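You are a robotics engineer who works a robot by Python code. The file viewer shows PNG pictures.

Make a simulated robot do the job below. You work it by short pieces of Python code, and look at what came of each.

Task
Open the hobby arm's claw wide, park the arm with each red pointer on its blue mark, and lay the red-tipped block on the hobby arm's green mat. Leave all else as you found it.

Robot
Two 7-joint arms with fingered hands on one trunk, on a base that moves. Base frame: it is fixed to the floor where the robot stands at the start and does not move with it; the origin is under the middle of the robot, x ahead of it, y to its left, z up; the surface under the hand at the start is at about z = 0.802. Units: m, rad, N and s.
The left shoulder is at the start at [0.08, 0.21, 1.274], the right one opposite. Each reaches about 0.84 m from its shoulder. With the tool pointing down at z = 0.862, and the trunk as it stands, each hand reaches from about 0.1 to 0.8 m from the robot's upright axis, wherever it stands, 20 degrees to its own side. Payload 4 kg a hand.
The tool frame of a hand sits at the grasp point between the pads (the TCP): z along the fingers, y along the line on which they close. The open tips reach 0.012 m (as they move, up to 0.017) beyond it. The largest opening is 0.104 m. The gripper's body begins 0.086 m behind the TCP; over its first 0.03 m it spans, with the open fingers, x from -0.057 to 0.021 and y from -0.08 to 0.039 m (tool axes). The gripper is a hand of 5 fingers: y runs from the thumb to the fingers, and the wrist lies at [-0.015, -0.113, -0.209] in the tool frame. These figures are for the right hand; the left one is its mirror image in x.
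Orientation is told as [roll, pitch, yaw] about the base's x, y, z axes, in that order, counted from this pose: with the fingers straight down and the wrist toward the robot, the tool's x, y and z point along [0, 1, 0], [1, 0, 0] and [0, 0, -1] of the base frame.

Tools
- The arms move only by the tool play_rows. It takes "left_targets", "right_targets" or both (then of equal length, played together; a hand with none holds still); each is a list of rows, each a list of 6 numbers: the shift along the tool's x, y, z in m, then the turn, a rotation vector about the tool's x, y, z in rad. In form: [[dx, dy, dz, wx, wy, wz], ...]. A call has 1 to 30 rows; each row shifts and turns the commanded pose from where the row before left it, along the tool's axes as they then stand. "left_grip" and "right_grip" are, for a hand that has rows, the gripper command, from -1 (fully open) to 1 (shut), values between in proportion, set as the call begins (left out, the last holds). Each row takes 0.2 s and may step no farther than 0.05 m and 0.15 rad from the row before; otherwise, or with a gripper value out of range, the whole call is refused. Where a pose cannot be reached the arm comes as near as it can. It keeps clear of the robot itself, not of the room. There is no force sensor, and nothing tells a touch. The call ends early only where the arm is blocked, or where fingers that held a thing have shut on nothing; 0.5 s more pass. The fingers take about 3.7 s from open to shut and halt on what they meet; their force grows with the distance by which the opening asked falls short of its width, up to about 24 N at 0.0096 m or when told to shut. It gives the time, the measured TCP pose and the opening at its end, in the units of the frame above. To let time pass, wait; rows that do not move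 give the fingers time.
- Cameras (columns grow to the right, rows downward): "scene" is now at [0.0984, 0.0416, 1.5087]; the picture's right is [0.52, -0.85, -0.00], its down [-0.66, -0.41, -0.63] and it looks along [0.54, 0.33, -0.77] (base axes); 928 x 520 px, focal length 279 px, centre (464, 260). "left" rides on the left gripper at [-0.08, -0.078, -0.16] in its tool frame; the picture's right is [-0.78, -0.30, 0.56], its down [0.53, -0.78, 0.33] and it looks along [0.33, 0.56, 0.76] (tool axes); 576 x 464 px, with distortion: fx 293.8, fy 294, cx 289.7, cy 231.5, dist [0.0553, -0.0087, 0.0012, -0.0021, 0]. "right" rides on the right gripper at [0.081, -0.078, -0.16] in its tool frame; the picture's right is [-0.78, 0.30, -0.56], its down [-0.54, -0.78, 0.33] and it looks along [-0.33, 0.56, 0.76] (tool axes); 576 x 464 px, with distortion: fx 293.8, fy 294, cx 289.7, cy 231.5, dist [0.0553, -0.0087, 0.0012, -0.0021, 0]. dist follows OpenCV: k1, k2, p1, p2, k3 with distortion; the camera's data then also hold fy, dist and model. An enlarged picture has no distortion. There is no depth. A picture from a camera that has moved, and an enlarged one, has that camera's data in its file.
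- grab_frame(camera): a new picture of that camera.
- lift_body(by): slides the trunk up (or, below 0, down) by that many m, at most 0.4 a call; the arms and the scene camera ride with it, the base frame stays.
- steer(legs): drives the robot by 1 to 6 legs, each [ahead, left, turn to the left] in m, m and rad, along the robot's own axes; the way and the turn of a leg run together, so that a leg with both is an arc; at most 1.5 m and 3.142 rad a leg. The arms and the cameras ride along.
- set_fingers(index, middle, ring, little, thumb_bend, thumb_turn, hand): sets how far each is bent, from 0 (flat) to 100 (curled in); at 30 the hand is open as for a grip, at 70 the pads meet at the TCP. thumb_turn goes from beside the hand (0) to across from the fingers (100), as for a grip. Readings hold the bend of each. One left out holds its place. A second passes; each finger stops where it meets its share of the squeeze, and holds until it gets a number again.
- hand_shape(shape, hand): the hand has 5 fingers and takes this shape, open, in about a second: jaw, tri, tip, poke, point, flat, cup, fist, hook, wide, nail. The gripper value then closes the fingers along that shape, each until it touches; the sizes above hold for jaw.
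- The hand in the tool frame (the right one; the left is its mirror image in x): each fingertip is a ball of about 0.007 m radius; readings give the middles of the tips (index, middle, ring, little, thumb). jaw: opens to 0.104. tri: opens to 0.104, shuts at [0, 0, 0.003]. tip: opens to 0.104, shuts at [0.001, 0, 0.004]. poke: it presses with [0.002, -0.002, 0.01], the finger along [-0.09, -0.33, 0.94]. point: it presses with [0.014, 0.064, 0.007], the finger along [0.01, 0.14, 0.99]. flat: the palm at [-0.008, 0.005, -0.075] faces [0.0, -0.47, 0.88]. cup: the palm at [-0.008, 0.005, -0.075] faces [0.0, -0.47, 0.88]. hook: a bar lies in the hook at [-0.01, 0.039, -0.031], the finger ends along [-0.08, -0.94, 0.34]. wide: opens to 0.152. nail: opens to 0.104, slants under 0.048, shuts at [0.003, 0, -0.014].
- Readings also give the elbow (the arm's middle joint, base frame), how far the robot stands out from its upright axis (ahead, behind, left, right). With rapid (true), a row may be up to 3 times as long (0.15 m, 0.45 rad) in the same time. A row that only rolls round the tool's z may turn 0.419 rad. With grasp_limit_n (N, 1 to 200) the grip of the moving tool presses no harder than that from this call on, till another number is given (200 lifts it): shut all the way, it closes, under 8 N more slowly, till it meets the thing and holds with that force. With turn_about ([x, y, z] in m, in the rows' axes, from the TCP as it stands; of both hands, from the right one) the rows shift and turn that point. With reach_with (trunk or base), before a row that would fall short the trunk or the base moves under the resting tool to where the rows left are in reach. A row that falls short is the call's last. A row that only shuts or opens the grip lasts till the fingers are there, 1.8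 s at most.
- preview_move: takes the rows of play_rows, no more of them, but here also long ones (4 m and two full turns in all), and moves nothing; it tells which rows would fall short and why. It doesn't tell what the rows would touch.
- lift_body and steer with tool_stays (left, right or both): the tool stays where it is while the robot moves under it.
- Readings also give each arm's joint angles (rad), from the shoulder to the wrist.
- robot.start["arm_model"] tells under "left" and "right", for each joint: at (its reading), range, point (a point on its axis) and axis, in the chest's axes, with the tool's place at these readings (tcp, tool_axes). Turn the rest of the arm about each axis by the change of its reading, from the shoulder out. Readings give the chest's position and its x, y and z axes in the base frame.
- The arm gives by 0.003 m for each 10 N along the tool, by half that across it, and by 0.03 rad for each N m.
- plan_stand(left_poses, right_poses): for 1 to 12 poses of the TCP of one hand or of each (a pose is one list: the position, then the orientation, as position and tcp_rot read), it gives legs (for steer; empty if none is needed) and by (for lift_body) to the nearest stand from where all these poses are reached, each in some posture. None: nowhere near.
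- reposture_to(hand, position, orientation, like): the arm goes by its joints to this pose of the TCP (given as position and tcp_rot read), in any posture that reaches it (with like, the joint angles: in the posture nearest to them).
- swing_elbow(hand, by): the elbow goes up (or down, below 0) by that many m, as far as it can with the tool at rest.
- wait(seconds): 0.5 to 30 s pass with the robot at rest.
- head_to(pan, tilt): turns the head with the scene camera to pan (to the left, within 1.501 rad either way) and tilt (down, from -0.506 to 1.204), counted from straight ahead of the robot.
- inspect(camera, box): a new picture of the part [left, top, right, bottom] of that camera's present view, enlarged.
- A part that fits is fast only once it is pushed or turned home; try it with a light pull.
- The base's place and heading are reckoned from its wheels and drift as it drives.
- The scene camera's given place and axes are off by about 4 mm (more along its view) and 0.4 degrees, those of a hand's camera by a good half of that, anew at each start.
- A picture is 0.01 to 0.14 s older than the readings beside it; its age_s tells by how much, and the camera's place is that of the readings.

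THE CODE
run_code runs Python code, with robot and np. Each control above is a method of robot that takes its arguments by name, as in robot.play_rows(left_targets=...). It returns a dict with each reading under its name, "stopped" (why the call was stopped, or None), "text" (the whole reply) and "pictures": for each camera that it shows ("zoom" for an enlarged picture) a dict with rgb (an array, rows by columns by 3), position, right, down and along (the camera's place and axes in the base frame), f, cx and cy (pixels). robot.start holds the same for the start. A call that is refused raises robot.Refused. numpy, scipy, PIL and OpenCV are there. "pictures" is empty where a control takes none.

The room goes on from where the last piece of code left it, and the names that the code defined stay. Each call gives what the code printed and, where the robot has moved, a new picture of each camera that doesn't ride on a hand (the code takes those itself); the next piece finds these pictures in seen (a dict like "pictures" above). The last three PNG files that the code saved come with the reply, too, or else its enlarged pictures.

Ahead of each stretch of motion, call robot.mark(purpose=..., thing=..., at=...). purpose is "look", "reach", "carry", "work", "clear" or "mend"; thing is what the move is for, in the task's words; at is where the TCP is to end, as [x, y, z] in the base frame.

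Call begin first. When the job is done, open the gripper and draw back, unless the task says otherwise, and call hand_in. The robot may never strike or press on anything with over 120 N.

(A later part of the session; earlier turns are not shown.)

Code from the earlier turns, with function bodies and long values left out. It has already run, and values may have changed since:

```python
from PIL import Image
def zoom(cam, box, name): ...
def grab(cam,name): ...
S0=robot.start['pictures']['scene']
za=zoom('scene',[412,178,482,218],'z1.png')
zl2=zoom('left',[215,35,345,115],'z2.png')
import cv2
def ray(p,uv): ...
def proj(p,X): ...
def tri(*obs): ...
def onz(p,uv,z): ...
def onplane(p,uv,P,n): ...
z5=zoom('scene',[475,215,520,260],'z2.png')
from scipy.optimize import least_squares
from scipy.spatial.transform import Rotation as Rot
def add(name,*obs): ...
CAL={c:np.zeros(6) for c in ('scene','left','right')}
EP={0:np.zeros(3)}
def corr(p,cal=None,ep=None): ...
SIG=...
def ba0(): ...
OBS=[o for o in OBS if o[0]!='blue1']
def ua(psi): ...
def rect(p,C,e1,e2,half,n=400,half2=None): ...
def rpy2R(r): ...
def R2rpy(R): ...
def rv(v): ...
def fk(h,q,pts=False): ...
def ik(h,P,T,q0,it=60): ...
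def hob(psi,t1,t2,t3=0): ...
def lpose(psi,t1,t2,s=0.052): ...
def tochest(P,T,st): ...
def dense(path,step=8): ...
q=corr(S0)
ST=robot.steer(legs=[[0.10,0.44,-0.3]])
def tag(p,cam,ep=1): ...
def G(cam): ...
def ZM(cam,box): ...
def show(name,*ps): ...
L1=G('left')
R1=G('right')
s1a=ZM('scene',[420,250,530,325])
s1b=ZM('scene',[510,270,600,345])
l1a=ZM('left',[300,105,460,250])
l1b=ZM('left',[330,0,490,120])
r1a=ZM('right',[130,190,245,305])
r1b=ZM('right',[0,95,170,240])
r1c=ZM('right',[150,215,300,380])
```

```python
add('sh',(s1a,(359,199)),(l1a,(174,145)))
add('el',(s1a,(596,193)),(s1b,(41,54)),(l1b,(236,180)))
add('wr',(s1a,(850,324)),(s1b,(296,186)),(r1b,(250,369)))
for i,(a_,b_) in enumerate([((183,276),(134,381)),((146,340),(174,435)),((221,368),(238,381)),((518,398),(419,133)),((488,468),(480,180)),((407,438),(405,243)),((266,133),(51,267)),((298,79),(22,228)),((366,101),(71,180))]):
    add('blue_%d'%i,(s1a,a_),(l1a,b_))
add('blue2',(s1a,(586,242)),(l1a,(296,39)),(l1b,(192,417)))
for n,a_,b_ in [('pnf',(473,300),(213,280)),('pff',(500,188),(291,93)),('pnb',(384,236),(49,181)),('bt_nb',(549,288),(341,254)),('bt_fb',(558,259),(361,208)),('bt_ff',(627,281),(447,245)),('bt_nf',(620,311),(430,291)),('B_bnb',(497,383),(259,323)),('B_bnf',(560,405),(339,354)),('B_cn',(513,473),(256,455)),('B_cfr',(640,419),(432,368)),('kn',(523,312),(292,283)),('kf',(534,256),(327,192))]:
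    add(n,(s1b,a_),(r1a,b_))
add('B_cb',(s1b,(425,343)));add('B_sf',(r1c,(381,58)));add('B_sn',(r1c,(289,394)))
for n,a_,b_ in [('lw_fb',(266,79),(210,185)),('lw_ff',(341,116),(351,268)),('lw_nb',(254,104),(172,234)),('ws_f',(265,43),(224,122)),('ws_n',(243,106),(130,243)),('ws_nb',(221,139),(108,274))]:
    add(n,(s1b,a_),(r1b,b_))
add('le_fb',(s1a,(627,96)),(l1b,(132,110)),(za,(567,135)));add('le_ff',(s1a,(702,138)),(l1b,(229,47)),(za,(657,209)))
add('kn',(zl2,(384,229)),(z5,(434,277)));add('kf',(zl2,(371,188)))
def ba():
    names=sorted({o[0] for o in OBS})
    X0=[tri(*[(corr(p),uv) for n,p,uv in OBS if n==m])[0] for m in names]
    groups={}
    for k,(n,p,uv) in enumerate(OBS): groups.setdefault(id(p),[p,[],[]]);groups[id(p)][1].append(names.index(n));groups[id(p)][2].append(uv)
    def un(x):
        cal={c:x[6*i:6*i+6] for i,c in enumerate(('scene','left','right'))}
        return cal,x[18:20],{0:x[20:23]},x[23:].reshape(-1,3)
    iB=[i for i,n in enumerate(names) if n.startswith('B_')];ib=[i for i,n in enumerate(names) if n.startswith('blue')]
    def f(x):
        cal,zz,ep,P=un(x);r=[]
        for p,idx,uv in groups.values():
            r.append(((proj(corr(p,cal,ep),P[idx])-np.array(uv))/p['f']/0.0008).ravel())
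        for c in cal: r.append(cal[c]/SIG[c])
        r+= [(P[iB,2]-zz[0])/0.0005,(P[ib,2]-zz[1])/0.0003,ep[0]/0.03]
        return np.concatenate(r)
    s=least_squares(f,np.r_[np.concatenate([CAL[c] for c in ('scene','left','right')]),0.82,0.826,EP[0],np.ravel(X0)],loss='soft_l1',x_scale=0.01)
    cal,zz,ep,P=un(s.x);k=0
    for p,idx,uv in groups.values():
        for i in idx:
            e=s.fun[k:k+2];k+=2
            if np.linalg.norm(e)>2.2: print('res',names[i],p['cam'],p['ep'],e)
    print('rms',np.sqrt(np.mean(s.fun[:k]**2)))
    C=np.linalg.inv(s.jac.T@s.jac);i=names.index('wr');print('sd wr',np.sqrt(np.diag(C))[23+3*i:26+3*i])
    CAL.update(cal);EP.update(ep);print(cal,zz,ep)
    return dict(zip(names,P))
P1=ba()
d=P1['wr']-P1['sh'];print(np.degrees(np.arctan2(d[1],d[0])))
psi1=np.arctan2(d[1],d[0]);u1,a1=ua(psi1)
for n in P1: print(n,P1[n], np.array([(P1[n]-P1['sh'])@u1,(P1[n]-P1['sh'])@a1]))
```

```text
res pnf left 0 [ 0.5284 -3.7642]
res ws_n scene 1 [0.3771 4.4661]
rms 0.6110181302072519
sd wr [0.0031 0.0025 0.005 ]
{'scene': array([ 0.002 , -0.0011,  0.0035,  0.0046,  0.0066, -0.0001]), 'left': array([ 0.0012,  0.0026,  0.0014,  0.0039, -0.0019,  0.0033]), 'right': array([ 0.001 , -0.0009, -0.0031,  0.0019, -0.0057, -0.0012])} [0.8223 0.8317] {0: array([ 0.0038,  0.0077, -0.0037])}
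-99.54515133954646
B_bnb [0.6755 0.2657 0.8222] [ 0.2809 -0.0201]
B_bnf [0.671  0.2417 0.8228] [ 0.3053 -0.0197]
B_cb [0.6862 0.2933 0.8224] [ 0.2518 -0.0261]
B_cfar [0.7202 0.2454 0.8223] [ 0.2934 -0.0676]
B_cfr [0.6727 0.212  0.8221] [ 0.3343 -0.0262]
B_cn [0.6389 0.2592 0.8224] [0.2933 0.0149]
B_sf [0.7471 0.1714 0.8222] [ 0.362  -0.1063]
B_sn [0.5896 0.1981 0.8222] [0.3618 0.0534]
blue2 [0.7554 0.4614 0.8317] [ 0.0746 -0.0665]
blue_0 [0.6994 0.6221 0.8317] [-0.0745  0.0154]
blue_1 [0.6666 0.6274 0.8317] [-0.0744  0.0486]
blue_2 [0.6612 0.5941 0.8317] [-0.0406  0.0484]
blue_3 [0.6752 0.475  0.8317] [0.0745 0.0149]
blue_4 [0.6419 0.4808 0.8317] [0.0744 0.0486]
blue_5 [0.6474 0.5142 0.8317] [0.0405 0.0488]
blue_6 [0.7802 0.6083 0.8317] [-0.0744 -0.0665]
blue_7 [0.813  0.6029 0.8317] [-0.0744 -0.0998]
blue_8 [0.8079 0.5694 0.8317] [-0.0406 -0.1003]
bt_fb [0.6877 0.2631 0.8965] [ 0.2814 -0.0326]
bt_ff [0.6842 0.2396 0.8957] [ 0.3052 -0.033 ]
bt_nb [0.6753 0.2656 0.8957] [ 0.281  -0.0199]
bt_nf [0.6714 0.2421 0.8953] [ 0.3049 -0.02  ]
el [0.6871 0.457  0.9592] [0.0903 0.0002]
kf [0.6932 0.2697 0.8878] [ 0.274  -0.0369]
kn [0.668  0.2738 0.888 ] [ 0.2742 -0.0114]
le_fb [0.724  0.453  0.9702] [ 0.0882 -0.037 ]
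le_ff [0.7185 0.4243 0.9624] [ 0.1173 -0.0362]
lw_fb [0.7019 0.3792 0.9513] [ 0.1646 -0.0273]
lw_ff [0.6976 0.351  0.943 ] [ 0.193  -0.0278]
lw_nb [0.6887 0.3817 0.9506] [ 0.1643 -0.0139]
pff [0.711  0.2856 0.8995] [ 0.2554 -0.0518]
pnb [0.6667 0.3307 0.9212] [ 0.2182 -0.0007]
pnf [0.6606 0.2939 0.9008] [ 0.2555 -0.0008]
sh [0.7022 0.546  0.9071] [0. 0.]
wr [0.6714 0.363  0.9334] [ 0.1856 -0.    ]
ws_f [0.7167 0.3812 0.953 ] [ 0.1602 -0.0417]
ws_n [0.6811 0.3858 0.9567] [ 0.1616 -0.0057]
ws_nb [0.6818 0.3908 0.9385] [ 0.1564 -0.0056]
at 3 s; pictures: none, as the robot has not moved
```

```python
from scipy.spatial.transform import Slerp
HB=dict(S=P1['sh']-a1*0.0257,L1=0.1043,L2=0.0987)
TILT=np.radians(12)
def lpose(psi,t1,t2,s=0.049,back=0.0):
    H=hob(psi,t1,t2);T=np.stack([-H['d2'],H['n2'],-H['a']],1)@rv([TILT,0,0])
    return H['E']+s*H['d2']-back*T[:,2],T
print(lpose(-99.5,30,-15))
def meas(h): return np.array(ST[h+'_position']),rpy2R(ST[h+'_tcp_rot'])
CMD={h:meas(h) for h in ('left','right')}
def rows_of(start,poses):
    P,T=start;out=[]
    for p,t in poses:
        out.append([float(x) for x in np.r_[T.T@(p-P),Rot.from_matrix(T.T@t).as_rotvec()]]);P,T=p,t
    return out
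def ease(n,k=0.7):
    s=np.arange(1,n+1)/n;return (1-k)*s+k*(3*s**2-2*s**3)
def line(A,B,n=None,via=None,v=0.025,w=0.09):
    r=Rot.from_matrix(A[1].T@B[1]).as_rotvec()
    if n is None: n=max(2,int(np.ceil(max(np.linalg.norm(B[0]-A[0])/v,np.linalg.norm(r)/w))))
    c=(A[0]+B[0])/2 if via is None else np.array(via)
    return [((1-s)**2*A[0]+2*s*(1-s)*c+s*s*B[0],A[1]@rv(r*s)) for s in ease(n)]
def report(hs=('left','right')):
    print('t',ST['t'],'stopped',ST['stopped'])
    for h in hs:
        P,T=meas(h)
        print(h,P,np.array(ST[h+'_tcp_rot']),'err',(P-CMD[h][0]).round(4),Rot.from_matrix(T@CMD[h][1].T).as_rotvec().round(3),'w',ST[h+'_width'],ST[h+'_bend'],'q',ST[h+'_joint angles'])
        print('   tips',ST[h+'_fingertips'])
def play(left=None,right=None,**kw):
    global ST
    a={}
    if left is not None: a['left_targets']=rows_of(CMD['left'],left)
    if right is not None: a['right_targets']=rows_of(CMD['right'],right)
    ST=robot.play_rows(**a,**kw)
    if left is not None: CMD['left']=left[-1]
    if right is not None: CMD['right']=right[-1]
    if ST['stopped'] or not ST['text'].startswith('t:'): print(ST['text'])
    report([h for h,x in (('left',left),('right',right)) if x is not None])
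way=line(CMD['left'],lpose(-99.5,30,-15,back=0.08),6)+[lpose(*c) for c in dense([(-99.5,30,-15),(-99.5,30,30),(-144,60,60),(-144,103,103)],11)]
print(len(way),robot.preview_move(left_targets=rows_of(CMD['left'],way))['text'])
for lf in (0,-0.1):
    st=(0.1766,0.4301,-0.314,lf);q=np.array(ST['left_joint angles'])
    for P,T in way:
        q,e,m,Jp=ik('left',*tochest(P,T,st),q,it=14);print(q.round(2),round(e,4),Jp[3].round(2),Jp[5].round(2))
    print()
```

```text
(array([0.7048, 0.406 , 0.9466]), array([[ 0.1594,  0.1633,  0.9736],
       [ 0.9527, -0.284 , -0.1084],
       [ 0.2588,  0.9448, -0.2008]]))
21 every row is in reach
left fingertips at the last pose, as now bent (base frame): [[0.809, 0.582, 1.049], [0.807, 0.579, 1.033], [0.803, 0.581, 1.016], [0.79, 0.595, 1.001], [0.703, 0.536, 1.069]]
[ 0.57 -0.12  0.3   2.44  0.59 -1.71 -0.6 ] 0.0 [ 0.04  0.18 -0.3 ] [ 0.17  0.33 -0.07]
[ 0.52 -0.54  0.15  2.47  0.63 -1.06 -0.71] 0.0 [-0.07  0.12 -0.25] [ 0.16  0.28 -0.12]
[ 0.32 -0.8  -0.03  2.31  0.82 -0.3  -1.04] 0.0 [-0.14  0.14 -0.19] [ 0.15  0.23 -0.19]
[-0.24 -0.71 -0.05  2.03  0.87  0.45 -1.08] 0.0 [-0.13  0.26 -0.22] [ 0.16  0.18 -0.27]
[-0.4  -0.51 -0.08  1.73  0.68  0.82 -0.96] 0.0 [-0.07  0.28 -0.25] [ 0.18  0.14 -0.34]
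[-0.44 -0.39 -0.09  1.54  0.59  1.   -0.91] 0.0 [-0.04  0.27 -0.27] [ 0.2   0.12 -0.37]
[-0.46 -0.17  0.09  1.35  0.48  0.9  -0.75] 0.0 [ 0.01  0.24 -0.29] [ 0.28  0.14 -0.39]
[-0.46 -0.16  0.06  1.35  0.58  0.95 -0.7 ] 0.0 [ 0.02  0.24 -0.29] [ 0.28  0.13 -0.39]
[-0.46 -0.15  0.03  1.36  0.67  0.99 -0.63] 0.0 [ 0.02  0.24 -0.29] [ 0.28  0.12 -0.38]
[-0.46 -0.13  0.    1.37  0.77  1.03 -0.57] 0.0 [ 0.02  0.24 -0.29] [ 0.28  0.11 -0.37]
[-0.46 -0.13 -0.02  1.39  0.86  1.06 -0.51] 0.0 [ 0.03  0.24 -0.29] [ 0.29  0.1  -0.37]
[-0.46 -0.12 -0.05  1.42  0.95  1.08 -0.44] 0.0 [ 0.03  0.23 -0.3 ] [ 0.29  0.09 -0.36]
[-0.46 -0.26  0.02  1.58  0.88  0.91 -0.23] 0.0 [-0.01  0.25 -0.28] [ 0.26  0.13 -0.34]
[-0.5  -0.38  0.15  1.7   0.78  0.74  0.04] 0.0 [-0.04  0.27 -0.27] [ 0.24  0.17 -0.32]
[-0.62 -0.5   0.34  1.79  0.68  0.61  0.37] 0.0 [-0.06  0.3  -0.25] [ 0.23  0.21 -0.31]
[-0.82 -0.62  0.56  1.83  0.6   0.54  0.72] 0.0 [-0.06  0.34 -0.23] [ 0.22  0.26 -0.29]
[-1.03 -0.78  0.75  1.83  0.57  0.53  1.05] 0.0 [-0.05  0.39 -0.2 ] [ 0.23  0.31 -0.28]
[-1.07 -0.81  0.85  1.86  0.64  0.4   1.22] 0.0 [-0.04  0.4  -0.2 ] [ 0.24  0.32 -0.26]
[-1.14 -0.85  0.96  1.87  0.72  0.28  1.4 ] 0.0 [-0.03  0.41 -0.19] [ 0.25  0.34 -0.24]
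[-1.23 -0.91  1.06  1.84  0.8   0.2   1.58] 0.0 [-0.02  0.43 -0.18] [ 0.27  0.36 -0.23]
[-1.34 -1.01  1.11  1.78  0.9   0.16  1.78] 0.0 [ 0.    0.46 -0.15] [ 0.28  0.38 -0.22]

[ 1.15  0.53 -0.26  2.5   0.89 -2.01 -0.08] 0.0723 [ 0.13  0.33 -0.27] [0.17 0.33 0.03]
[ 1.14  0.03 -0.41  2.57  0.58 -1.74 -0.38] 0.0366 [ 0.07  0.21 -0.3 ] [ 0.17  0.29 -0.03]
[ 0.91 -0.74 -0.41  2.57  0.57 -0.86 -0.99] 0.0299 [-0.06  0.04 -0.21] [ 0.15  0.23 -0.11]
[ 0.26 -0.78 -0.3   2.36  1.03  0.01 -1.45] 0.0 [-0.14  0.16 -0.2 ] [ 0.16  0.18 -0.17]
[-0.3  -0.57 -0.15  2.09  0.86  0.57 -1.26] 0.0 [-0.09  0.26 -0.24] [ 0.18  0.14 -0.24]
[-0.4  -0.46 -0.12  1.92  0.72  0.75 -1.15] 0.0 [-0.06  0.27 -0.26] [ 0.2   0.12 -0.27]
[-0.42 -0.23  0.06  1.73  0.65  0.62 -0.99] 0.0 [-0.    0.24 -0.29] [ 0.28  0.14 -0.29]
[-0.41 -0.21  0.02  1.73  0.75  0.68 -0.96] 0.0 [ 0.    0.24 -0.29] [ 0.28  0.13 -0.29]
[-0.4  -0.19 -0.02  1.73  0.85  0.74 -0.92] 0.0 [ 0.01  0.24 -0.29] [ 0.28  0.12 -0.28]
[-0.4  -0.17 -0.05  1.73  0.95  0.8  -0.88] 0.0 [ 0.01  0.24 -0.29] [ 0.28  0.11 -0.27]
[-0.4  -0.15 -0.08  1.75  1.04  0.86 -0.83] 0.0 [ 0.02  0.24 -0.29] [ 0.29  0.1  -0.27]
[-0.4  -0.13 -0.1   1.76  1.13  0.91 -0.78] 0.0 [ 0.02  0.23 -0.29] [ 0.29  0.09 -0.26]
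[-0.38 -0.26 -0.04  1.91  1.12  0.71 -0.6 ] 0.0 [-0.01  0.25 -0.28] [ 0.26  0.13 -0.24]
[-0.4  -0.38  0.1   2.04  1.09  0.49 -0.36] 0.0 [-0.04  0.26 -0.27] [ 0.24  0.17 -0.22]
[-0.51 -0.48  0.35  2.12  1.02  0.3  -0.02] 0.0 [-0.06  0.28 -0.26] [ 0.23  0.21 -0.21]
[-0.8  -0.64  0.69  2.16  0.97  0.23  0.39] 0.0 [-0.06  0.34 -0.23] [ 0.22  0.26 -0.19]
[-1.08 -0.91  0.93  2.13  0.98  0.29  0.79] 0.0 [-0.05  0.42 -0.18] [ 0.23  0.31 -0.18]
[-1.09 -0.86  1.08  2.14  1.09  0.1   0.91] 0.0 [-0.05  0.41 -0.19] [ 0.24  0.32 -0.16]
[-1.11 -0.78  1.26  2.11  1.2  -0.14  0.99] 0.0 [-0.03  0.39 -0.21] [ 0.25  0.34 -0.14]
[-1.18 -0.66  1.46  2.06  1.23 -0.39  1.11] 0.0 [-0.01  0.37 -0.23] [ 0.27  0.36 -0.13]
[-1.3  -0.65  1.64  1.99  1.25 -0.53  1.27] 0.0 [ 0.01  0.38 -0.24] [ 0.28  0.38 -0.12]
at 3 s; pictures: scene
```

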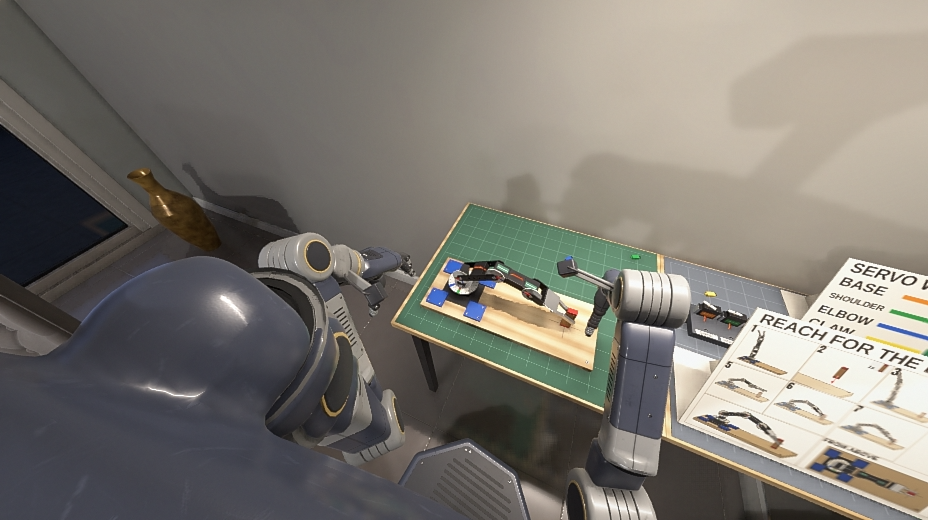

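```python
pre=lpose(-99.5,30,-15,back=0.075)
robot.mark(purpose="reach",thing="hobby arm",at=pre[0].round(3).tolist())
ST=robot.hand_shape(shape="tri",hand="left");report(['left'])
play(left=line(CMD['left'],pre,17),left_grip=-0.15)
S2=G('scene');L2=G('left');R2=G('right');show('z1.png',L2,R2)
```

```text
t 3.9 stopped None
left [0.5663 0.6596 1.0119] [-0.001  0.001 -0.314] err [ 0.0001  0.0001 -0.0003] [-0.001  0.     0.001] w 0.102 [31.0, 30.0, 93.0, 92.0, 30.0, 97.0] q [0.616, 0.103, 0.318, 2.379, 0.527, -2.002, -0.597]
   tips [[-0.0088, 0.0574, 0.0029], [0.0088, 0.0595, 0.0039], [0.0254, -0.0072, -0.0518], [0.0362, -0.0093, -0.0547], [0.0003, -0.0588, 0.003]]
t 8.7 stopped None
left [0.6314 0.4138 0.9623] [ 0.893 -1.236 -1.036] err [-0.0004 -0.0003  0.0007] [-0.002  0.006 -0.004] w 0.0596 [47.0, 47.0, 95.0, 96.0, 47.0, 100.0] q [-0.082, -0.401, -0.278, 1.541, 0.36, 0.923, -0.763]
   tips [[-0.009, 0.037, 0.0039], [0.0092, 0.0378, 0.0043], [0.0247, -0.0072, -0.0552], [0.0359, -0.0092, -0.06], [-0.0003, -0.0383, 0.0035]]
at 9 s; pictures: scene, z1.png
```

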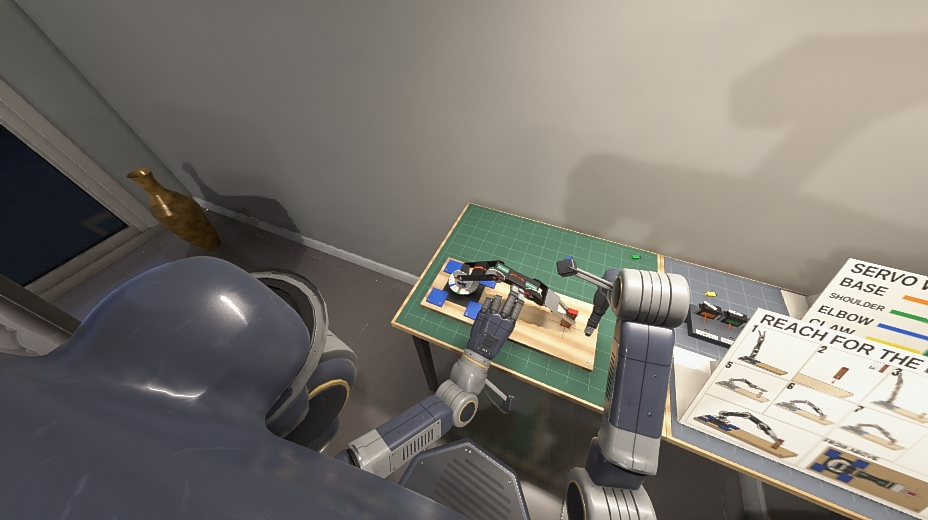

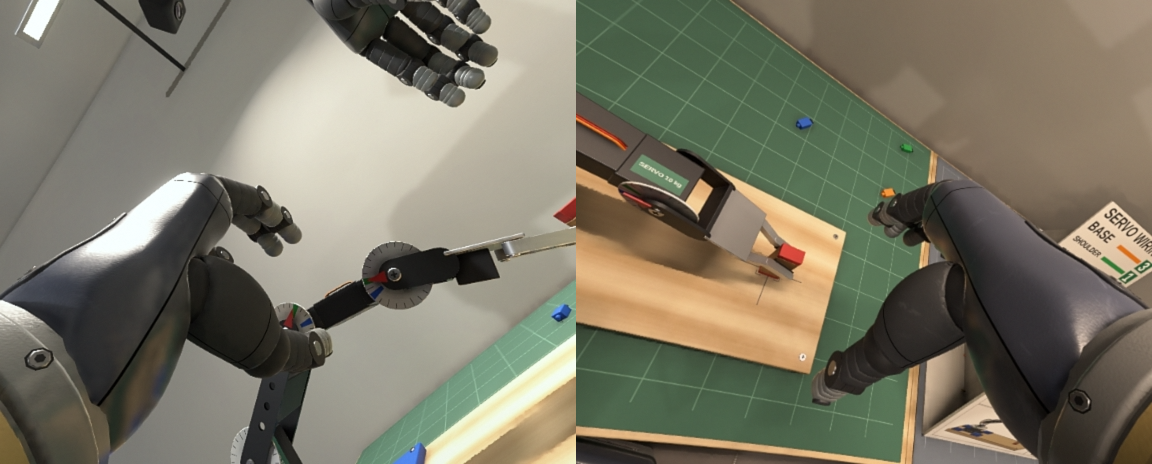

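```python
report(['right']);print(ST['chest position'])
l2a=ZM('left',[265,225,445,345]);l2b=ZM('left',[430,185,576,330]);l2c=ZM('left',[400,0,520,115])
s2a=ZM('scene',[460,255,570,345])
def overlay(p,pts,col=(255,0,255),r=4,rad=None):
    im=np.ascontiguousarray(p['rgb'].copy());q=corr(p)
    for X in pts:
        dep=(X-q['position'])@q['along']
        if dep<0.02: continue
        uv=proj(q,X)[0]
        if np.abs(uv).max()<5000: cv2.circle(im,(int(round(uv[0])),int(round(uv[1]))),r if rad is None else int(rad*q['f']/dep),col,1,cv2.LINE_AA)
    o=dict(p);o['rgb']=im;return o
def tips(h):
    P,T=meas(h);return [P+T@np.array(t) for t in ST[h+'_fingertips']]
def ov(p): return overlay(overlay(p,list(P1.values())),tips('left')+tips('right'),(0,255,0),rad=0.007)
show('z1.png',ov(l2a),ov(l2b));show('z2.png',ov(s2a),ov(l2c));show('z3.png',l2a,l2b)
```

```text
t 8.7 stopped None
right [0.6267 0.2384 1.0051] [-0.001  0.001 -0.315] err [0.0007 0.0019 0.0001] [-0.002  0.001  0.   ] w 0.1036 [30.0, 30.0, 30.0, 30.0, 30.0, 97.0] q [-0.572, 0.494, 0.127, 1.817, -0.323, -1.695, 0.298]
   tips [[0.0069, 0.0585, 0.0035], [-0.011, 0.0585, 0.004], [-0.028, 0.0592, -0.0002], [-0.0427, 0.0563, -0.0186], [0.0008, -0.0591, 0.0023]]
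[0.1752, 0.4322, 1.2739]
at 9 s; pictures: z1.png, z2.png, z3.png
```

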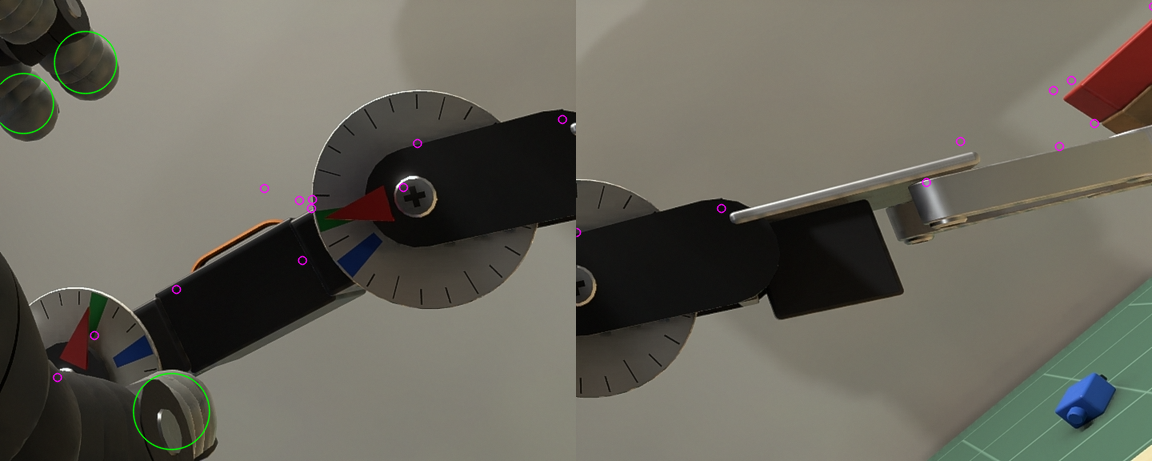

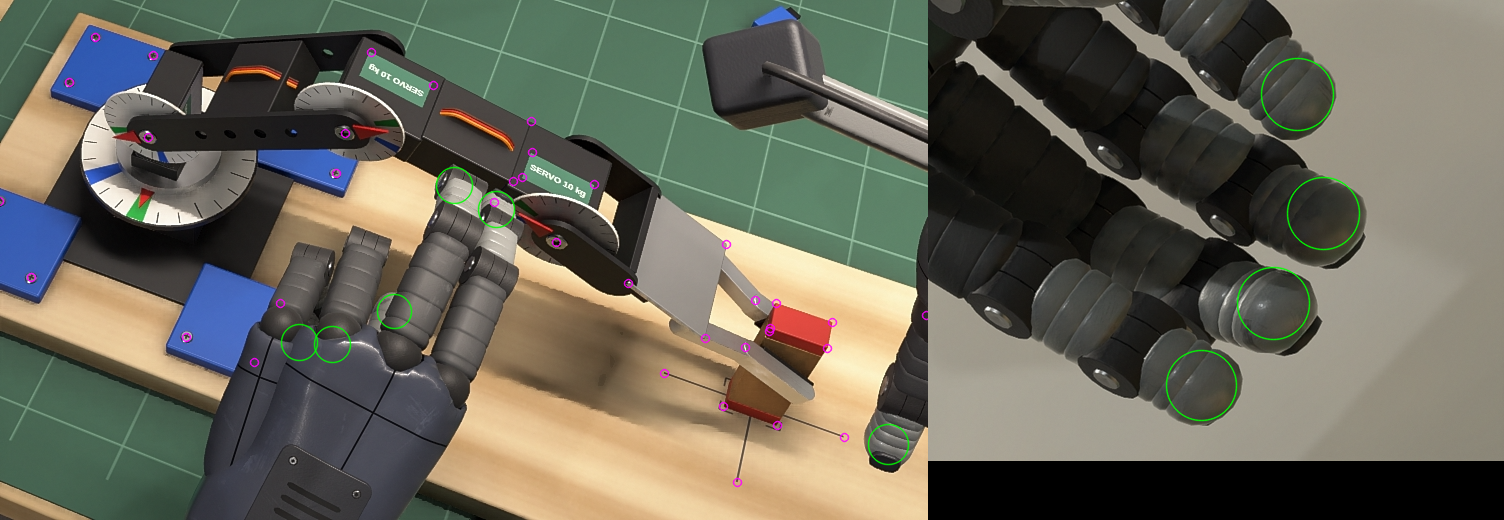

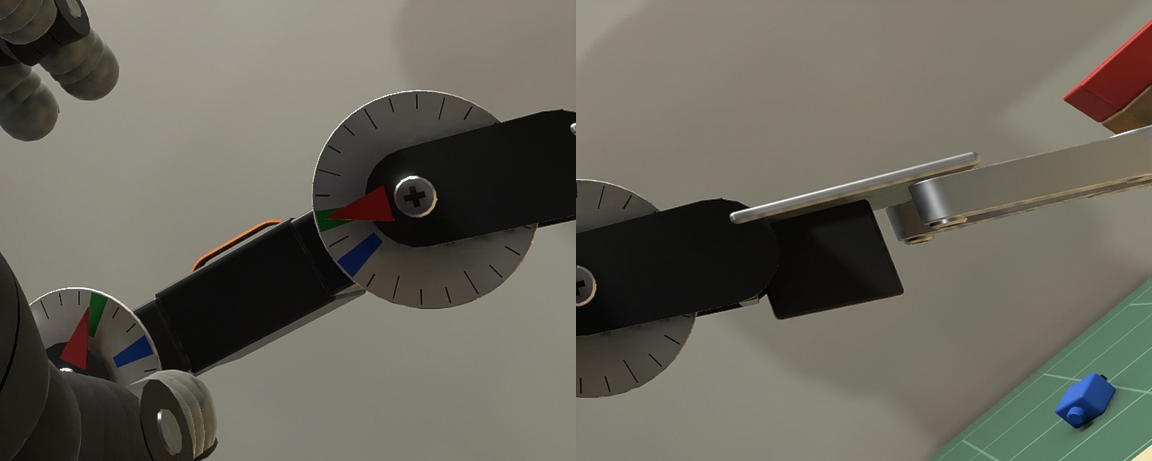

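```python
OBS=[o for o in OBS if not (o[0]=='ws_n' and o[1] is s1b) and not (o[0]=='pnf' and o[1] is zl2)]
add('wr',(l2a,(414,196)));add('pnb',(l2b,(156,214)));add('pnf',(l2b,(400,153)));add('bt_nb',(l2b,(488,98)));add('ws_n',(l2a,(292,219)));add('ws_nb',(l2a,(332,296)))
tl=tips('left');tr=tips('right')
FIX=[(l2a,tl[0],(86,66)),(l2a,tl[1],(26,109)),(l2c,tr[0],(367,97)),(l2c,tr[1],(394,220)),(l2c,tr[2],(344,308)),(l2c,tr[3],(272,385))]
print([proj(corr(p),X)[0] for p,X,uv in FIX])
def ba():
    names=sorted({o[0] for o in OBS})
    X0=[tri(*[(corr(p),uv) for n,p,uv in OBS if n==m])[0] for m in names]
    groups={}
    for k,(n,p,uv) in enumerate(OBS): groups.setdefault(id(p),[p,[],[]]);groups[id(p)][1].append(names.index(n));groups[id(p)][2].append(uv)
    def un(x):
        cal={c:x[6*i:6*i+6] for i,c in enumerate(('scene','left','right'))}
        return cal,x[18:20],{0:x[20:23]},x[23:].reshape(-1,3)
    iB=[i for i,n in enumerate(names) if n.startswith('B_')];ib=[i for i,n in enumerate(names) if n.startswith('blue')]
    def f(x):
        cal,zz,ep,P=un(x);r=[]
        for p,idx,uv in groups.values():
            q=corr(p,cal,ep);dep=np.linalg.norm(P[idx]-q['position'],axis=1)[:,None]
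            r.append(((proj(q,P[idx])-np.array(uv))/p['f']*dep/0.0006).ravel())
        for c in cal: r.append(cal[c]/SIG[c])
        for p,X,uv in FIX:
            q=corr(p,cal,ep);r.append((proj(q,X)[0]-uv)/p['f']*np.linalg.norm(X-q['position'])/0.001)
        r+= [(P[iB,2]-zz[0])/0.0005,(P[ib,2]-zz[1])/0.0003,ep[0]/0.03]
        return np.concatenate(r)
    s=least_squares(f,np.r_[np.concatenate([CAL[c] for c in ('scene','left','right')]),0.82,0.83,EP[0],np.ravel(X0)],loss='soft_l1',x_scale=0.01)
    cal,zz,ep,P=un(s.x);k=0
    for p,idx,uv in groups.values():
        for i in idx:
            e=s.fun[k:k+2];k+=2
            if np.linalg.norm(e)>2.2: print('res',names[i],p['cam'],p['ep'],e)
    print('rms',np.sqrt(np.mean(s.fun[:k]**2)))
    C=np.linalg.inv(s.jac.T@s.jac);i=names.index('wr');print('sd wr',np.sqrt(np.diag(C))[23+3*i:26+3*i])
    CAL.update(cal);EP.update(ep);print(cal,zz,ep)
    return dict(zip(names,P))
FIX=[(p,min((tl+tr),key=lambda Y:np.linalg.norm(proj(corr(p),Y)[0]-uv)),np.array(uv)) for p,X,uv in FIX]
P1=ba()
d=P1['wr']-P1['sh'];print(np.degrees(np.arctan2(d[1],d[0])))
psi1=np.arctan2(d[1],d[0]);u1,a1=ua(psi1)
Cb=(P1['blue_1']+P1['blue_4'])/2+(P1['blue_7']-P1['blue_1'])/2;print('base centre',Cb)
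for n in P1: print(n,P1[n], np.array([(P1[n]-Cb)@u1,(P1[n]-Cb)@a1]))
```

```text
[array([84.5544, 62.3667]), array([ 22.9501, 102.8895]), array([272.511, 385.273]), array([344.7349, 302.8767]), array([395.0331, 212.6566]), array([369.3695,  93.8464])]
res bt_nb left 0 [-1.8713  1.2849]
res ws_nb scene 1 [-3.5596  0.8119]
res bt_nb left 1 [ 6.4479 -2.6898]
rms 0.6539341591864367
sd wr [0.0008 0.0006 0.0006]
{'scene': array([ 0.0044, -0.0019,  0.0041,  0.0038,  0.0052, -0.0003]), 'left': array([ 0.0012,  0.0005,  0.0016,  0.0006, -0.0012,  0.0043]), 'right': array([ 0.0017, -0.0015,  0.    ,  0.0026, -0.0073, -0.002 ])} [0.8203 0.83  ] {0: array([ 0.0037,  0.0062, -0.0033])}
-99.4465848961544
base centre [0.729  0.5409 0.83  ]
B_bnb [0.6773 0.2642 0.8202] [0.2814 0.0056]
B_bnf [0.6732 0.2402 0.8206] [0.3057 0.0057]
B_cb [0.6881 0.2919 0.8203] [ 0.2523 -0.0005]
B_cfar [0.7222 0.244  0.8203] [ 0.2939 -0.042 ]
B_cfr [0.6747 0.2105 0.8201] [ 0.3348 -0.0006]
B_cn [0.6409 0.2577 0.8203] [0.2938 0.0405]
B_sf [0.7491 0.17   0.8202] [ 0.3625 -0.0807]
B_sn [0.5917 0.1965 0.8202] [0.3622 0.079 ]
blue2 [0.7569 0.4604 0.83  ] [ 0.0748 -0.0407]
blue_0 [0.701  0.6213 0.83  ] [-0.0747  0.0409]
blue_1 [0.6679 0.6267 0.83  ] [-0.0746  0.0744]
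blue_2 [0.6625 0.5932 0.83  ] [-0.0407  0.0742]
blue_3 [0.6766 0.4739 0.83  ] [0.0746 0.0407]
blue_4 [0.6434 0.4795 0.83  ] [0.0746 0.0744]
blue_5 [0.6488 0.5131 0.83  ] [0.0406 0.0746]
blue_6 [0.7818 0.6077 0.83  ] [-0.0746 -0.041 ]
blue_7 [0.8147 0.6022 0.83  ] [-0.0746 -0.0744]
blue_8 [0.8095 0.5689 0.83  ] [-0.0408 -0.0748]
bt_fb [0.6896 0.2617 0.8948] [ 0.2818 -0.007 ]
bt_ff [0.6861 0.2381 0.8941] [ 0.3057 -0.0074]
bt_nb [0.6774 0.2647 0.8942] [0.2809 0.0056]
bt_nf [0.6735 0.2405 0.8936] [0.3054 0.0055]
el [0.6888 0.4558 0.9581] [0.0906 0.0258]
kf [0.6948 0.2681 0.8862] [ 0.2747 -0.011 ]
kn [0.6697 0.2722 0.8865] [0.2748 0.0145]
le_fb [0.7256 0.4517 0.9691] [ 0.0885 -0.0112]
le_ff [0.7201 0.423  0.9613] [ 0.1178 -0.0105]
lw_fb [0.7038 0.3777 0.9491] [ 0.1651 -0.0019]
lw_ff [0.6996 0.3496 0.9411] [ 0.1935 -0.0024]
lw_nb [0.691  0.3804 0.9487] [0.1646 0.0111]
pff [0.7126 0.2842 0.898 ] [ 0.2559 -0.0259]
pnb [0.6681 0.3289 0.92  ] [0.2191 0.0253]
pnf [0.6628 0.2922 0.8985] [0.2561 0.0245]
sh [0.7038 0.5452 0.9056] [-0.0001  0.0256]
wr [0.6733 0.3616 0.9319] [0.186  0.0256]
ws_f [0.7187 0.3797 0.9506] [ 0.1607 -0.0162]
ws_n [0.6859 0.3854 0.9488] [0.1604 0.0171]
ws_nb [0.687  0.3907 0.9298] [0.155  0.0168]
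at 9 s; pictures: none, as the robot has not moved
```

```python
HB=dict(S=np.array([0.729,0.5409,0.9056]),L1=0.105,L2=0.099)
H=hob(-99.45,30,-15.3,-30)
def grid(im,half,half2,step=0.01,o=(0,0)):
    im=np.ascontiguousarray(im.copy());m,n=im.shape[:2]
    for k in range(-30,31):
        x=int(round((k*step-o[0]+half)/(2*half)*(n-1)));y=int(round((half2-(k*step-o[1]))/(2*half2)*(m-1)))
        if 0<=x<n: cv2.line(im,(x,0),(x,m),(0,255,255),1);cv2.putText(im,str(int(k*step*1000)),(x+2,12),0,0.4,(0,0,255),1)
        if 0<=y<m: cv2.line(im,(0,y),(n,y),(0,255,255),1);cv2.putText(im,str(int(k*step*1000)),(2,y-2),0,0.4,(0,0,255),1)
    return im
def clawmap(p,H,h2=0.04,n=700,h=0.005): return grid(rect(p,H['W']+0.095*H['d3']+h*H['n3'],H['d3'],-H['a'],0.065,n,h2),0.065,h2,o=(0.095,0))
show('z1.png',clawmap(r1a,H),clawmap(s2a,H))
show('z2.png',grid(rect(l2b,H['W']+0.07*H['d3']+0.024*H['a'],H['d3'],H['n3'],0.06,900,0.03),0.06,0.03,o=(0.07,0)))
show('z3.png',grid(rect(l2a,H['E']+0.05*H['d2']+0.017*H['a'],H['d2'],H['n2'],0.08,900,0.035),0.08,0.035,o=(0.05,0)))
```

```text
at 9 s; pictures: z1.png, z2.png, z3.png
```

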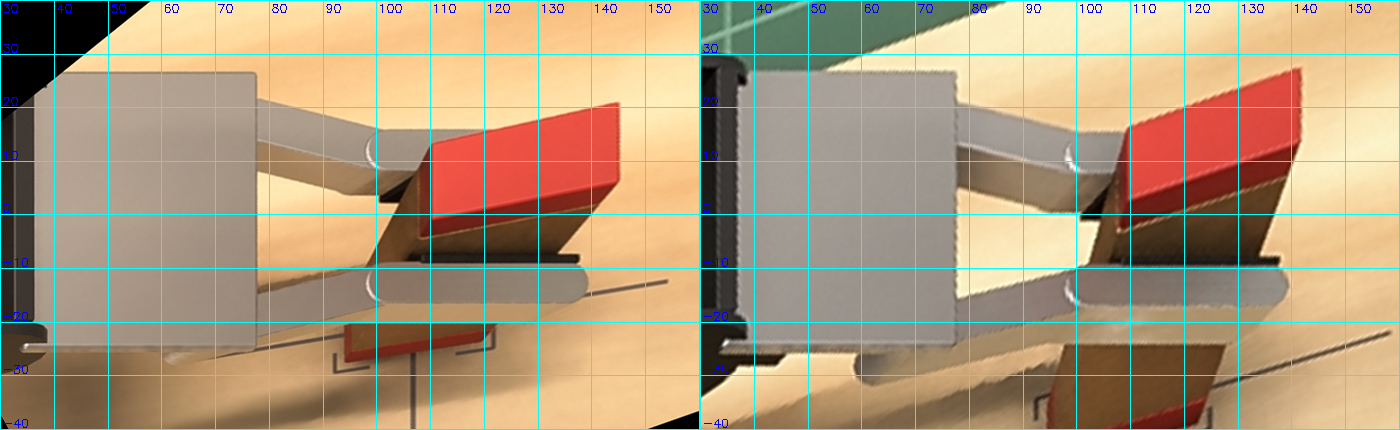

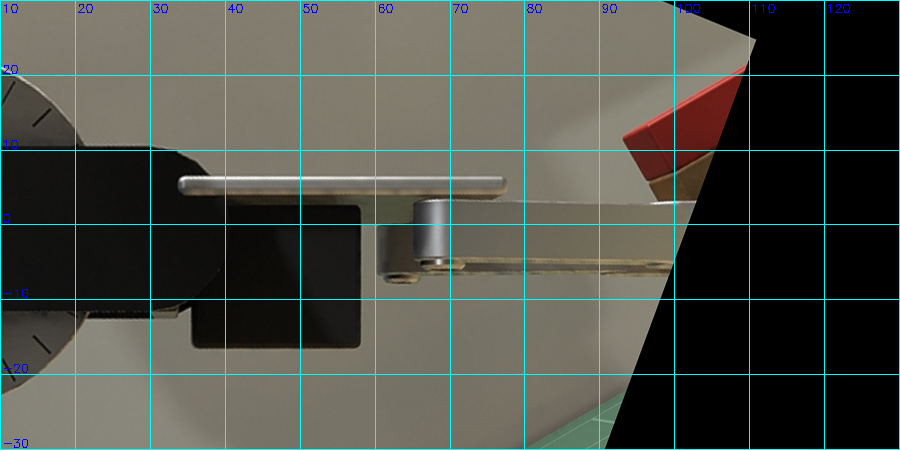

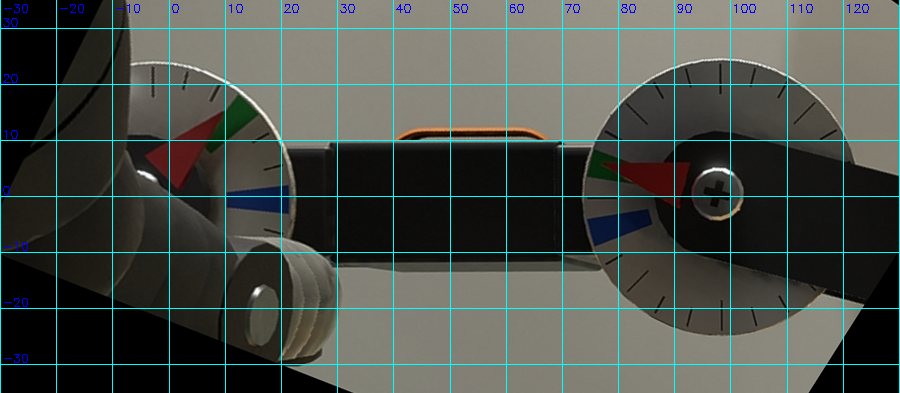

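```python
ST=robot.set_fingers(hand="left",ring=47,little=20)
robot.mark(purpose="reach",thing="hobby arm's claw",at=[0.66,0.27,0.93])
ST=robot.set_fingers(hand="right",index=56,middle=8,ring=8,little=8,thumb_bend=50,thumb_turn=100)
report()
S3=G('scene');L3=G('left');R3=G('right');show('z1.png',ov(L3),ov(R3))
```

```text
t 12.0 stopped None
left [0.6313 0.4138 0.9623] [ 0.893 -1.236 -1.036] err [-0.0005 -0.0003  0.0007] [-0.002  0.006 -0.004] w 0.0607 [47.0, 47.0, 54.0, 53.0, 48.0, 100.0] q [-0.082, -0.401, -0.278, 1.541, 0.36, 0.923, -0.761]
   tips [[-0.009, 0.037, 0.0039], [0.0092, 0.0378, 0.0043], [0.0265, 0.0297, -0.0041], [0.0412, 0.0336, -0.0195], [-0.0003, -0.0383, 0.0035]]
right [0.6263 0.2362 1.0053] [-0.001  0.001 -0.315] err [ 0.0003 -0.0003  0.0003] [-0.002  0.001  0.   ] w 0.0447 [56.0, 8.0, 8.0, 4.0, 38.0, 99.0] q [-0.571, 0.492, 0.129, 1.822, -0.323, -1.7, 0.297]
   tips [[0.0059, 0.0259, 0.0043], [-0.0103, 0.0952, -0.0087], [-0.0307, 0.0881, -0.0154], [-0.0501, 0.073, -0.0336], [0.0004, -0.0347, 0.0023]]
at 12 s; pictures: scene, z1.png
```

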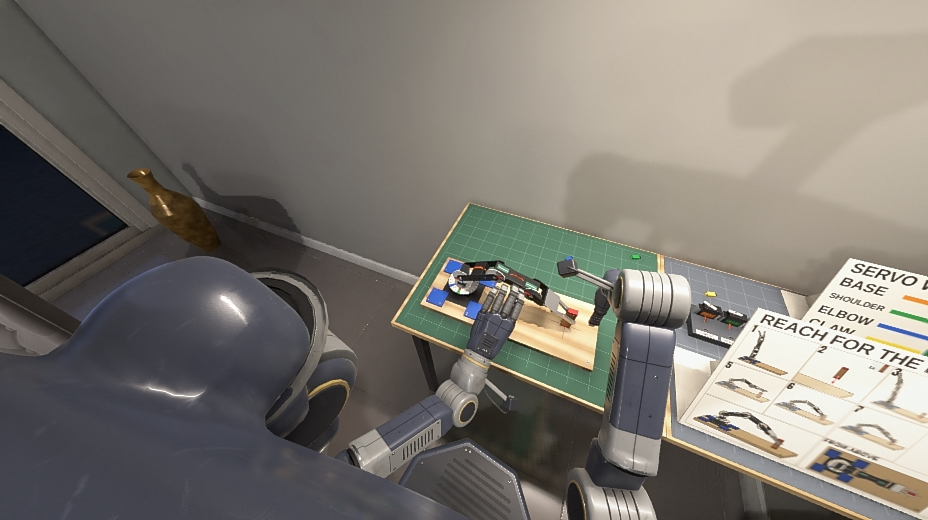

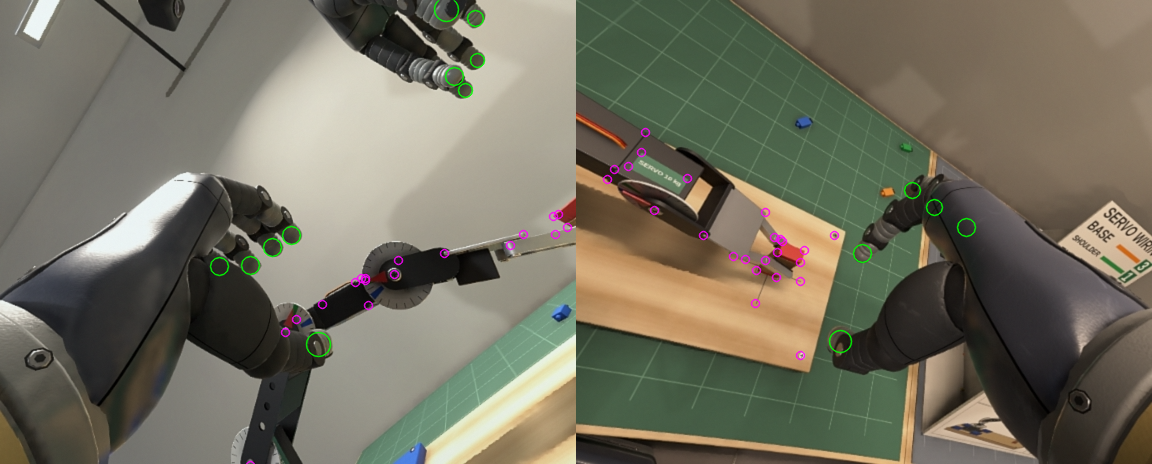

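```python
r=robot.grab_frame(camera='left');print(r.keys(),r['text'])
r=robot.preview_move(left_targets=[[0,0,0.001,0,0,0]]);print(r.keys(),r['text'])
L3=G('left');R3=G('right');show('z1.png',ov(L3),ov(R3))
show('z2.png',ov(ZM('right',[230,160,400,380])),ov(ZM('left',[200,170,340,300])))
```

```text
dict_keys(['stopped', 'text', 'taken', 'pictures']) taken
dict_keys(['stopped', 'text', 'every row is in reach', 'left fingertips at the last pose, as now bent (base frame)', 'pictures']) every row is in reach
left fingertips at the last pose, as now bent (base frame): [[0.64, 0.394, 0.993], [0.643, 0.411, 0.998], [0.637, 0.431, 0.997], [0.624, 0.445, 1.008], [0.629, 0.424, 0.925]]
at 12 s; pictures: scene, z1.png, z2.png
```

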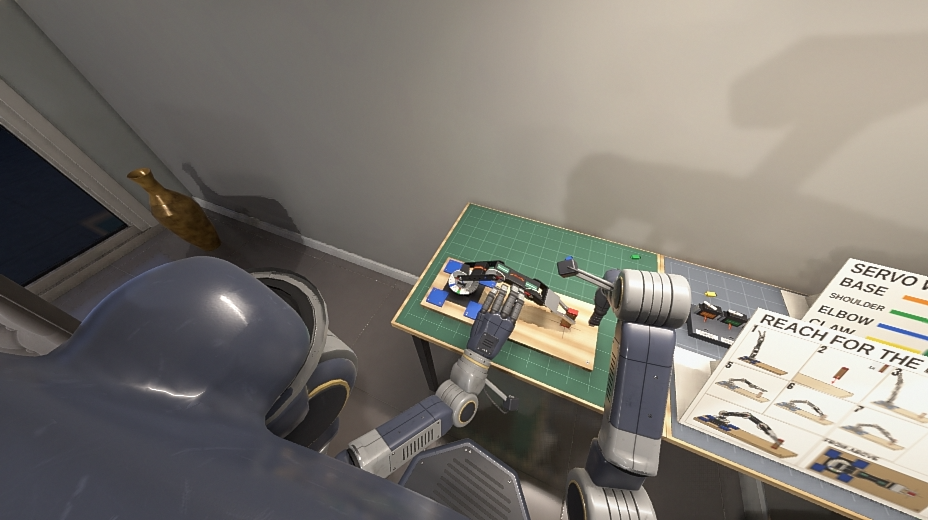

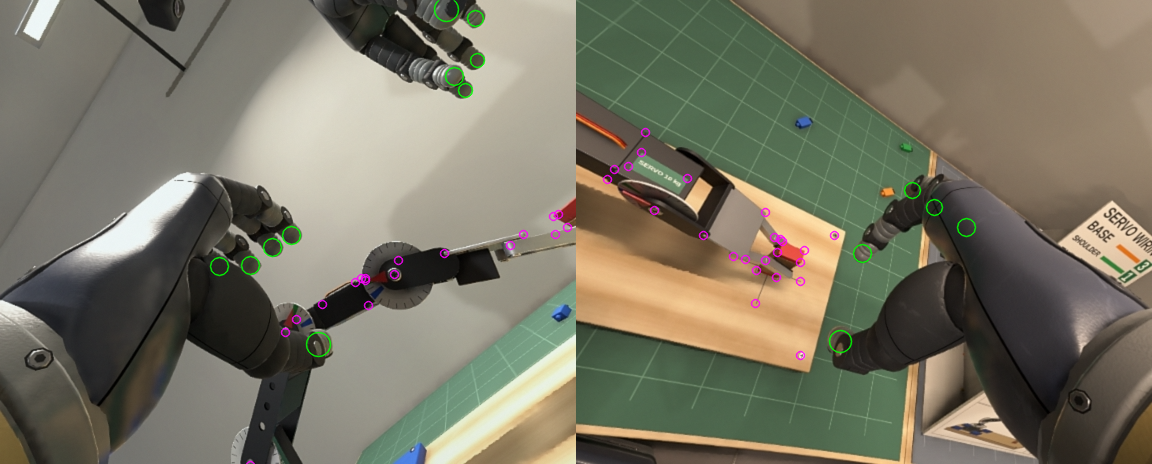

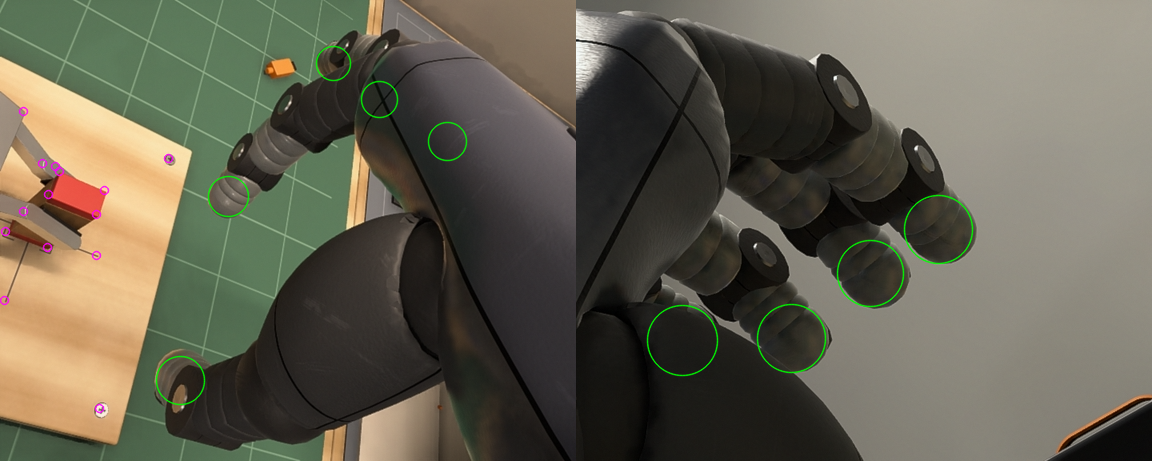

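```python
zr3=ZM('right',[230,160,400,380]);zl3=ZM('left',[200,170,340,300])
P,T=meas('right')
for n,uv,xs in (('DIP',(241,152),(0.013,0.015)),('PIP',(288,102),(0.016,0.018))):
    print(n,[T.T@(onplane(corr(zr3),uv,P+T[:,0]*x,T[:,0])-P) for x in xs])
P,T=meas('left')
for n,uv,xs in (('DIP',(348,159),(-0.016,-0.018)),('PIP',(271,92),(-0.019,-0.021)),('ringDIP',(189,254),(0.020,0.022))):
    print(n,[T.T@(onplane(corr(zl3),uv,P+T[:,0]*x,T[:,0])-P) for x in xs])
for n,uv in (('thumbIP',(318,348)),):
    print(n,[T.T@(onplane(corr(L3),uv,P+T[:,0]*x,T[:,0])-P) for x in (-0.008,-0.01)])
show('z1.png',ov(ZM('left',[180,230,350,400])),ov(ZM('left',[400,0,520,115])))
```

```text
DIP [array([ 0.013 ,  0.0345, -0.0089]), array([ 0.015 ,  0.0312, -0.0134])]
PIP [array([ 0.016 ,  0.0405, -0.0347]), array([ 0.018 ,  0.0369, -0.0386])]
DIP [array([-0.016 ,  0.0458, -0.0059]), array([-0.018 ,  0.0419, -0.0107])]
PIP [array([-0.019 ,  0.0451, -0.0342]), array([-0.021 ,  0.0411, -0.0382])]
ringDIP [array([ 0.02  ,  0.0428, -0.0147]), array([ 0.022 ,  0.0452, -0.0119])]
thumbIP [array([-0.008 , -0.0441, -0.0136]), array([-0.01  , -0.045 , -0.0176])]
at 12 s; pictures: z1.png
```

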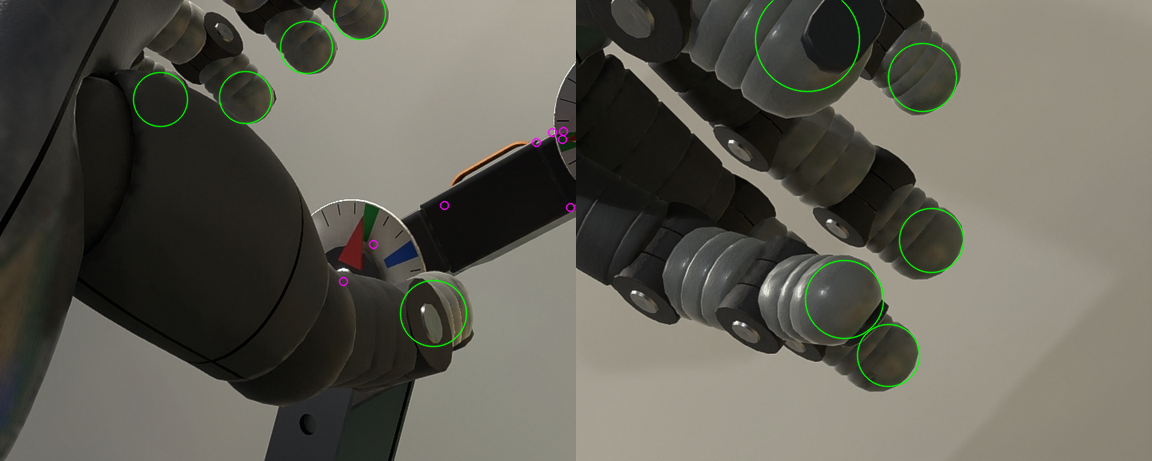

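```python
def lpose(psi,t1,t2,s=0.057,back=0.002):
    H=hob(psi,t1,t2);T=np.stack([-H['d2'],H['n2'],-H['a']],1)@rv([TILT,0,0])
    return H['E']+s*H['d2']-back*T[:,2],T
H=hob(-99.45,30,-15.3,-30)
def cl(H,s,lat,h): return H['W']+s*H['d3']+lat*H['a']+h*H['n3']
IDX=np.array([0.0059,0.0259,0.0043])
TR0=rpy2R([np.radians(15),np.radians(-10),np.radians(-9.5)])
print(TR0)
tip_in=cl(H,0.094,0.0015,-0.0008);print(tip_in)
rpre=(tip_in-0.045*TR0[:,2]-TR0@IDX,TR0)
g=lpose(-99.45,30,-15.3)
print(rpre[0],g[0],'right cam',rpre[0]+TR0@np.array([0.081,-0.078,-0.16]))
lw=line(CMD['left'],g,9,via=g[0]-0.05*g[1][:,2]);rw=line(CMD['right'],rpre,9)
print(robot.preview_move(left_targets=rows_of(CMD['left'],lw),right_targets=rows_of(CMD['right'],rw))['text'])
robot.mark(purpose="reach",thing="hobby arm",at=g[0].round(3).tolist())
play(left=lw,right=rw)
S4=G('scene');L4=G('left');R4=G('right');show('z1.png',ov(L4),ov(R4))
show('z2.png',ov(ZM('scene',[460,255,590,345])),ov(ZM('left',[220,170,420,400])))
```

```text
[[ 0.1151  0.9713  0.2081]
 [ 0.9601 -0.1625  0.2276]
 [ 0.2549  0.1736 -0.9513]]
[0.6836 0.2773 0.8843]
[0.6475 0.2647 0.9252] [0.7031 0.3972 0.9435] right cam [0.5478 0.3187 1.0845]
every row is in reach
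left fingertips at the last pose, as now bent (base frame): [[0.711, 0.377, 0.975], [0.713, 0.394, 0.98], [0.707, 0.414, 0.98], [0.695, 0.428, 0.99], [0.699, 0.407, 0.907]]
right fingertips at the last pose, as now bent (base frame): [[0.674, 0.268, 0.928], [0.737, 0.238, 0.949], [0.728, 0.218, 0.949], [0.706, 0.197, 0.957], [0.616, 0.271, 0.917]]
t 14.3 stopped None
left [0.7032 0.3976 0.9436] [ 0.917 -1.238 -1.051] err [0.0001 0.0004 0.0001] [-0.005 -0.001  0.003] w 0.0607 [47.0, 47.0, 47.0, 27.0, 47.0, 100.0] q [-0.047, -0.161, -0.269, 1.326, 0.38, 0.895, -0.719]
   tips [[-0.009, 0.037, 0.0039], [0.0092, 0.0378, 0.0043], [0.027, 0.0386, 0.0005], [0.0463, 0.06, -0.022], [-0.0003, -0.0383, 0.0035]]
right [0.6463 0.2669 0.9261] [ 0.259 -0.172 -0.167] err [-0.0012  0.0022  0.0009] [-0.002  0.003 -0.002] w 0.0443 [56.0, 8.0, 8.0, 8.0, 38.0, 100.0] q [-0.532, 0.182, 0.188, 1.768, 0.04, -1.094, 0.248]
   tips [[0.0059, 0.0259, 0.0043], [-0.0103, 0.0952, -0.0087], [-0.0307, 0.0881, -0.0154], [-0.0502, 0.0715, -0.0306], [0.0004, -0.0347, 0.0023]]
at 14 s; pictures: scene, z1.png, z2.png
```

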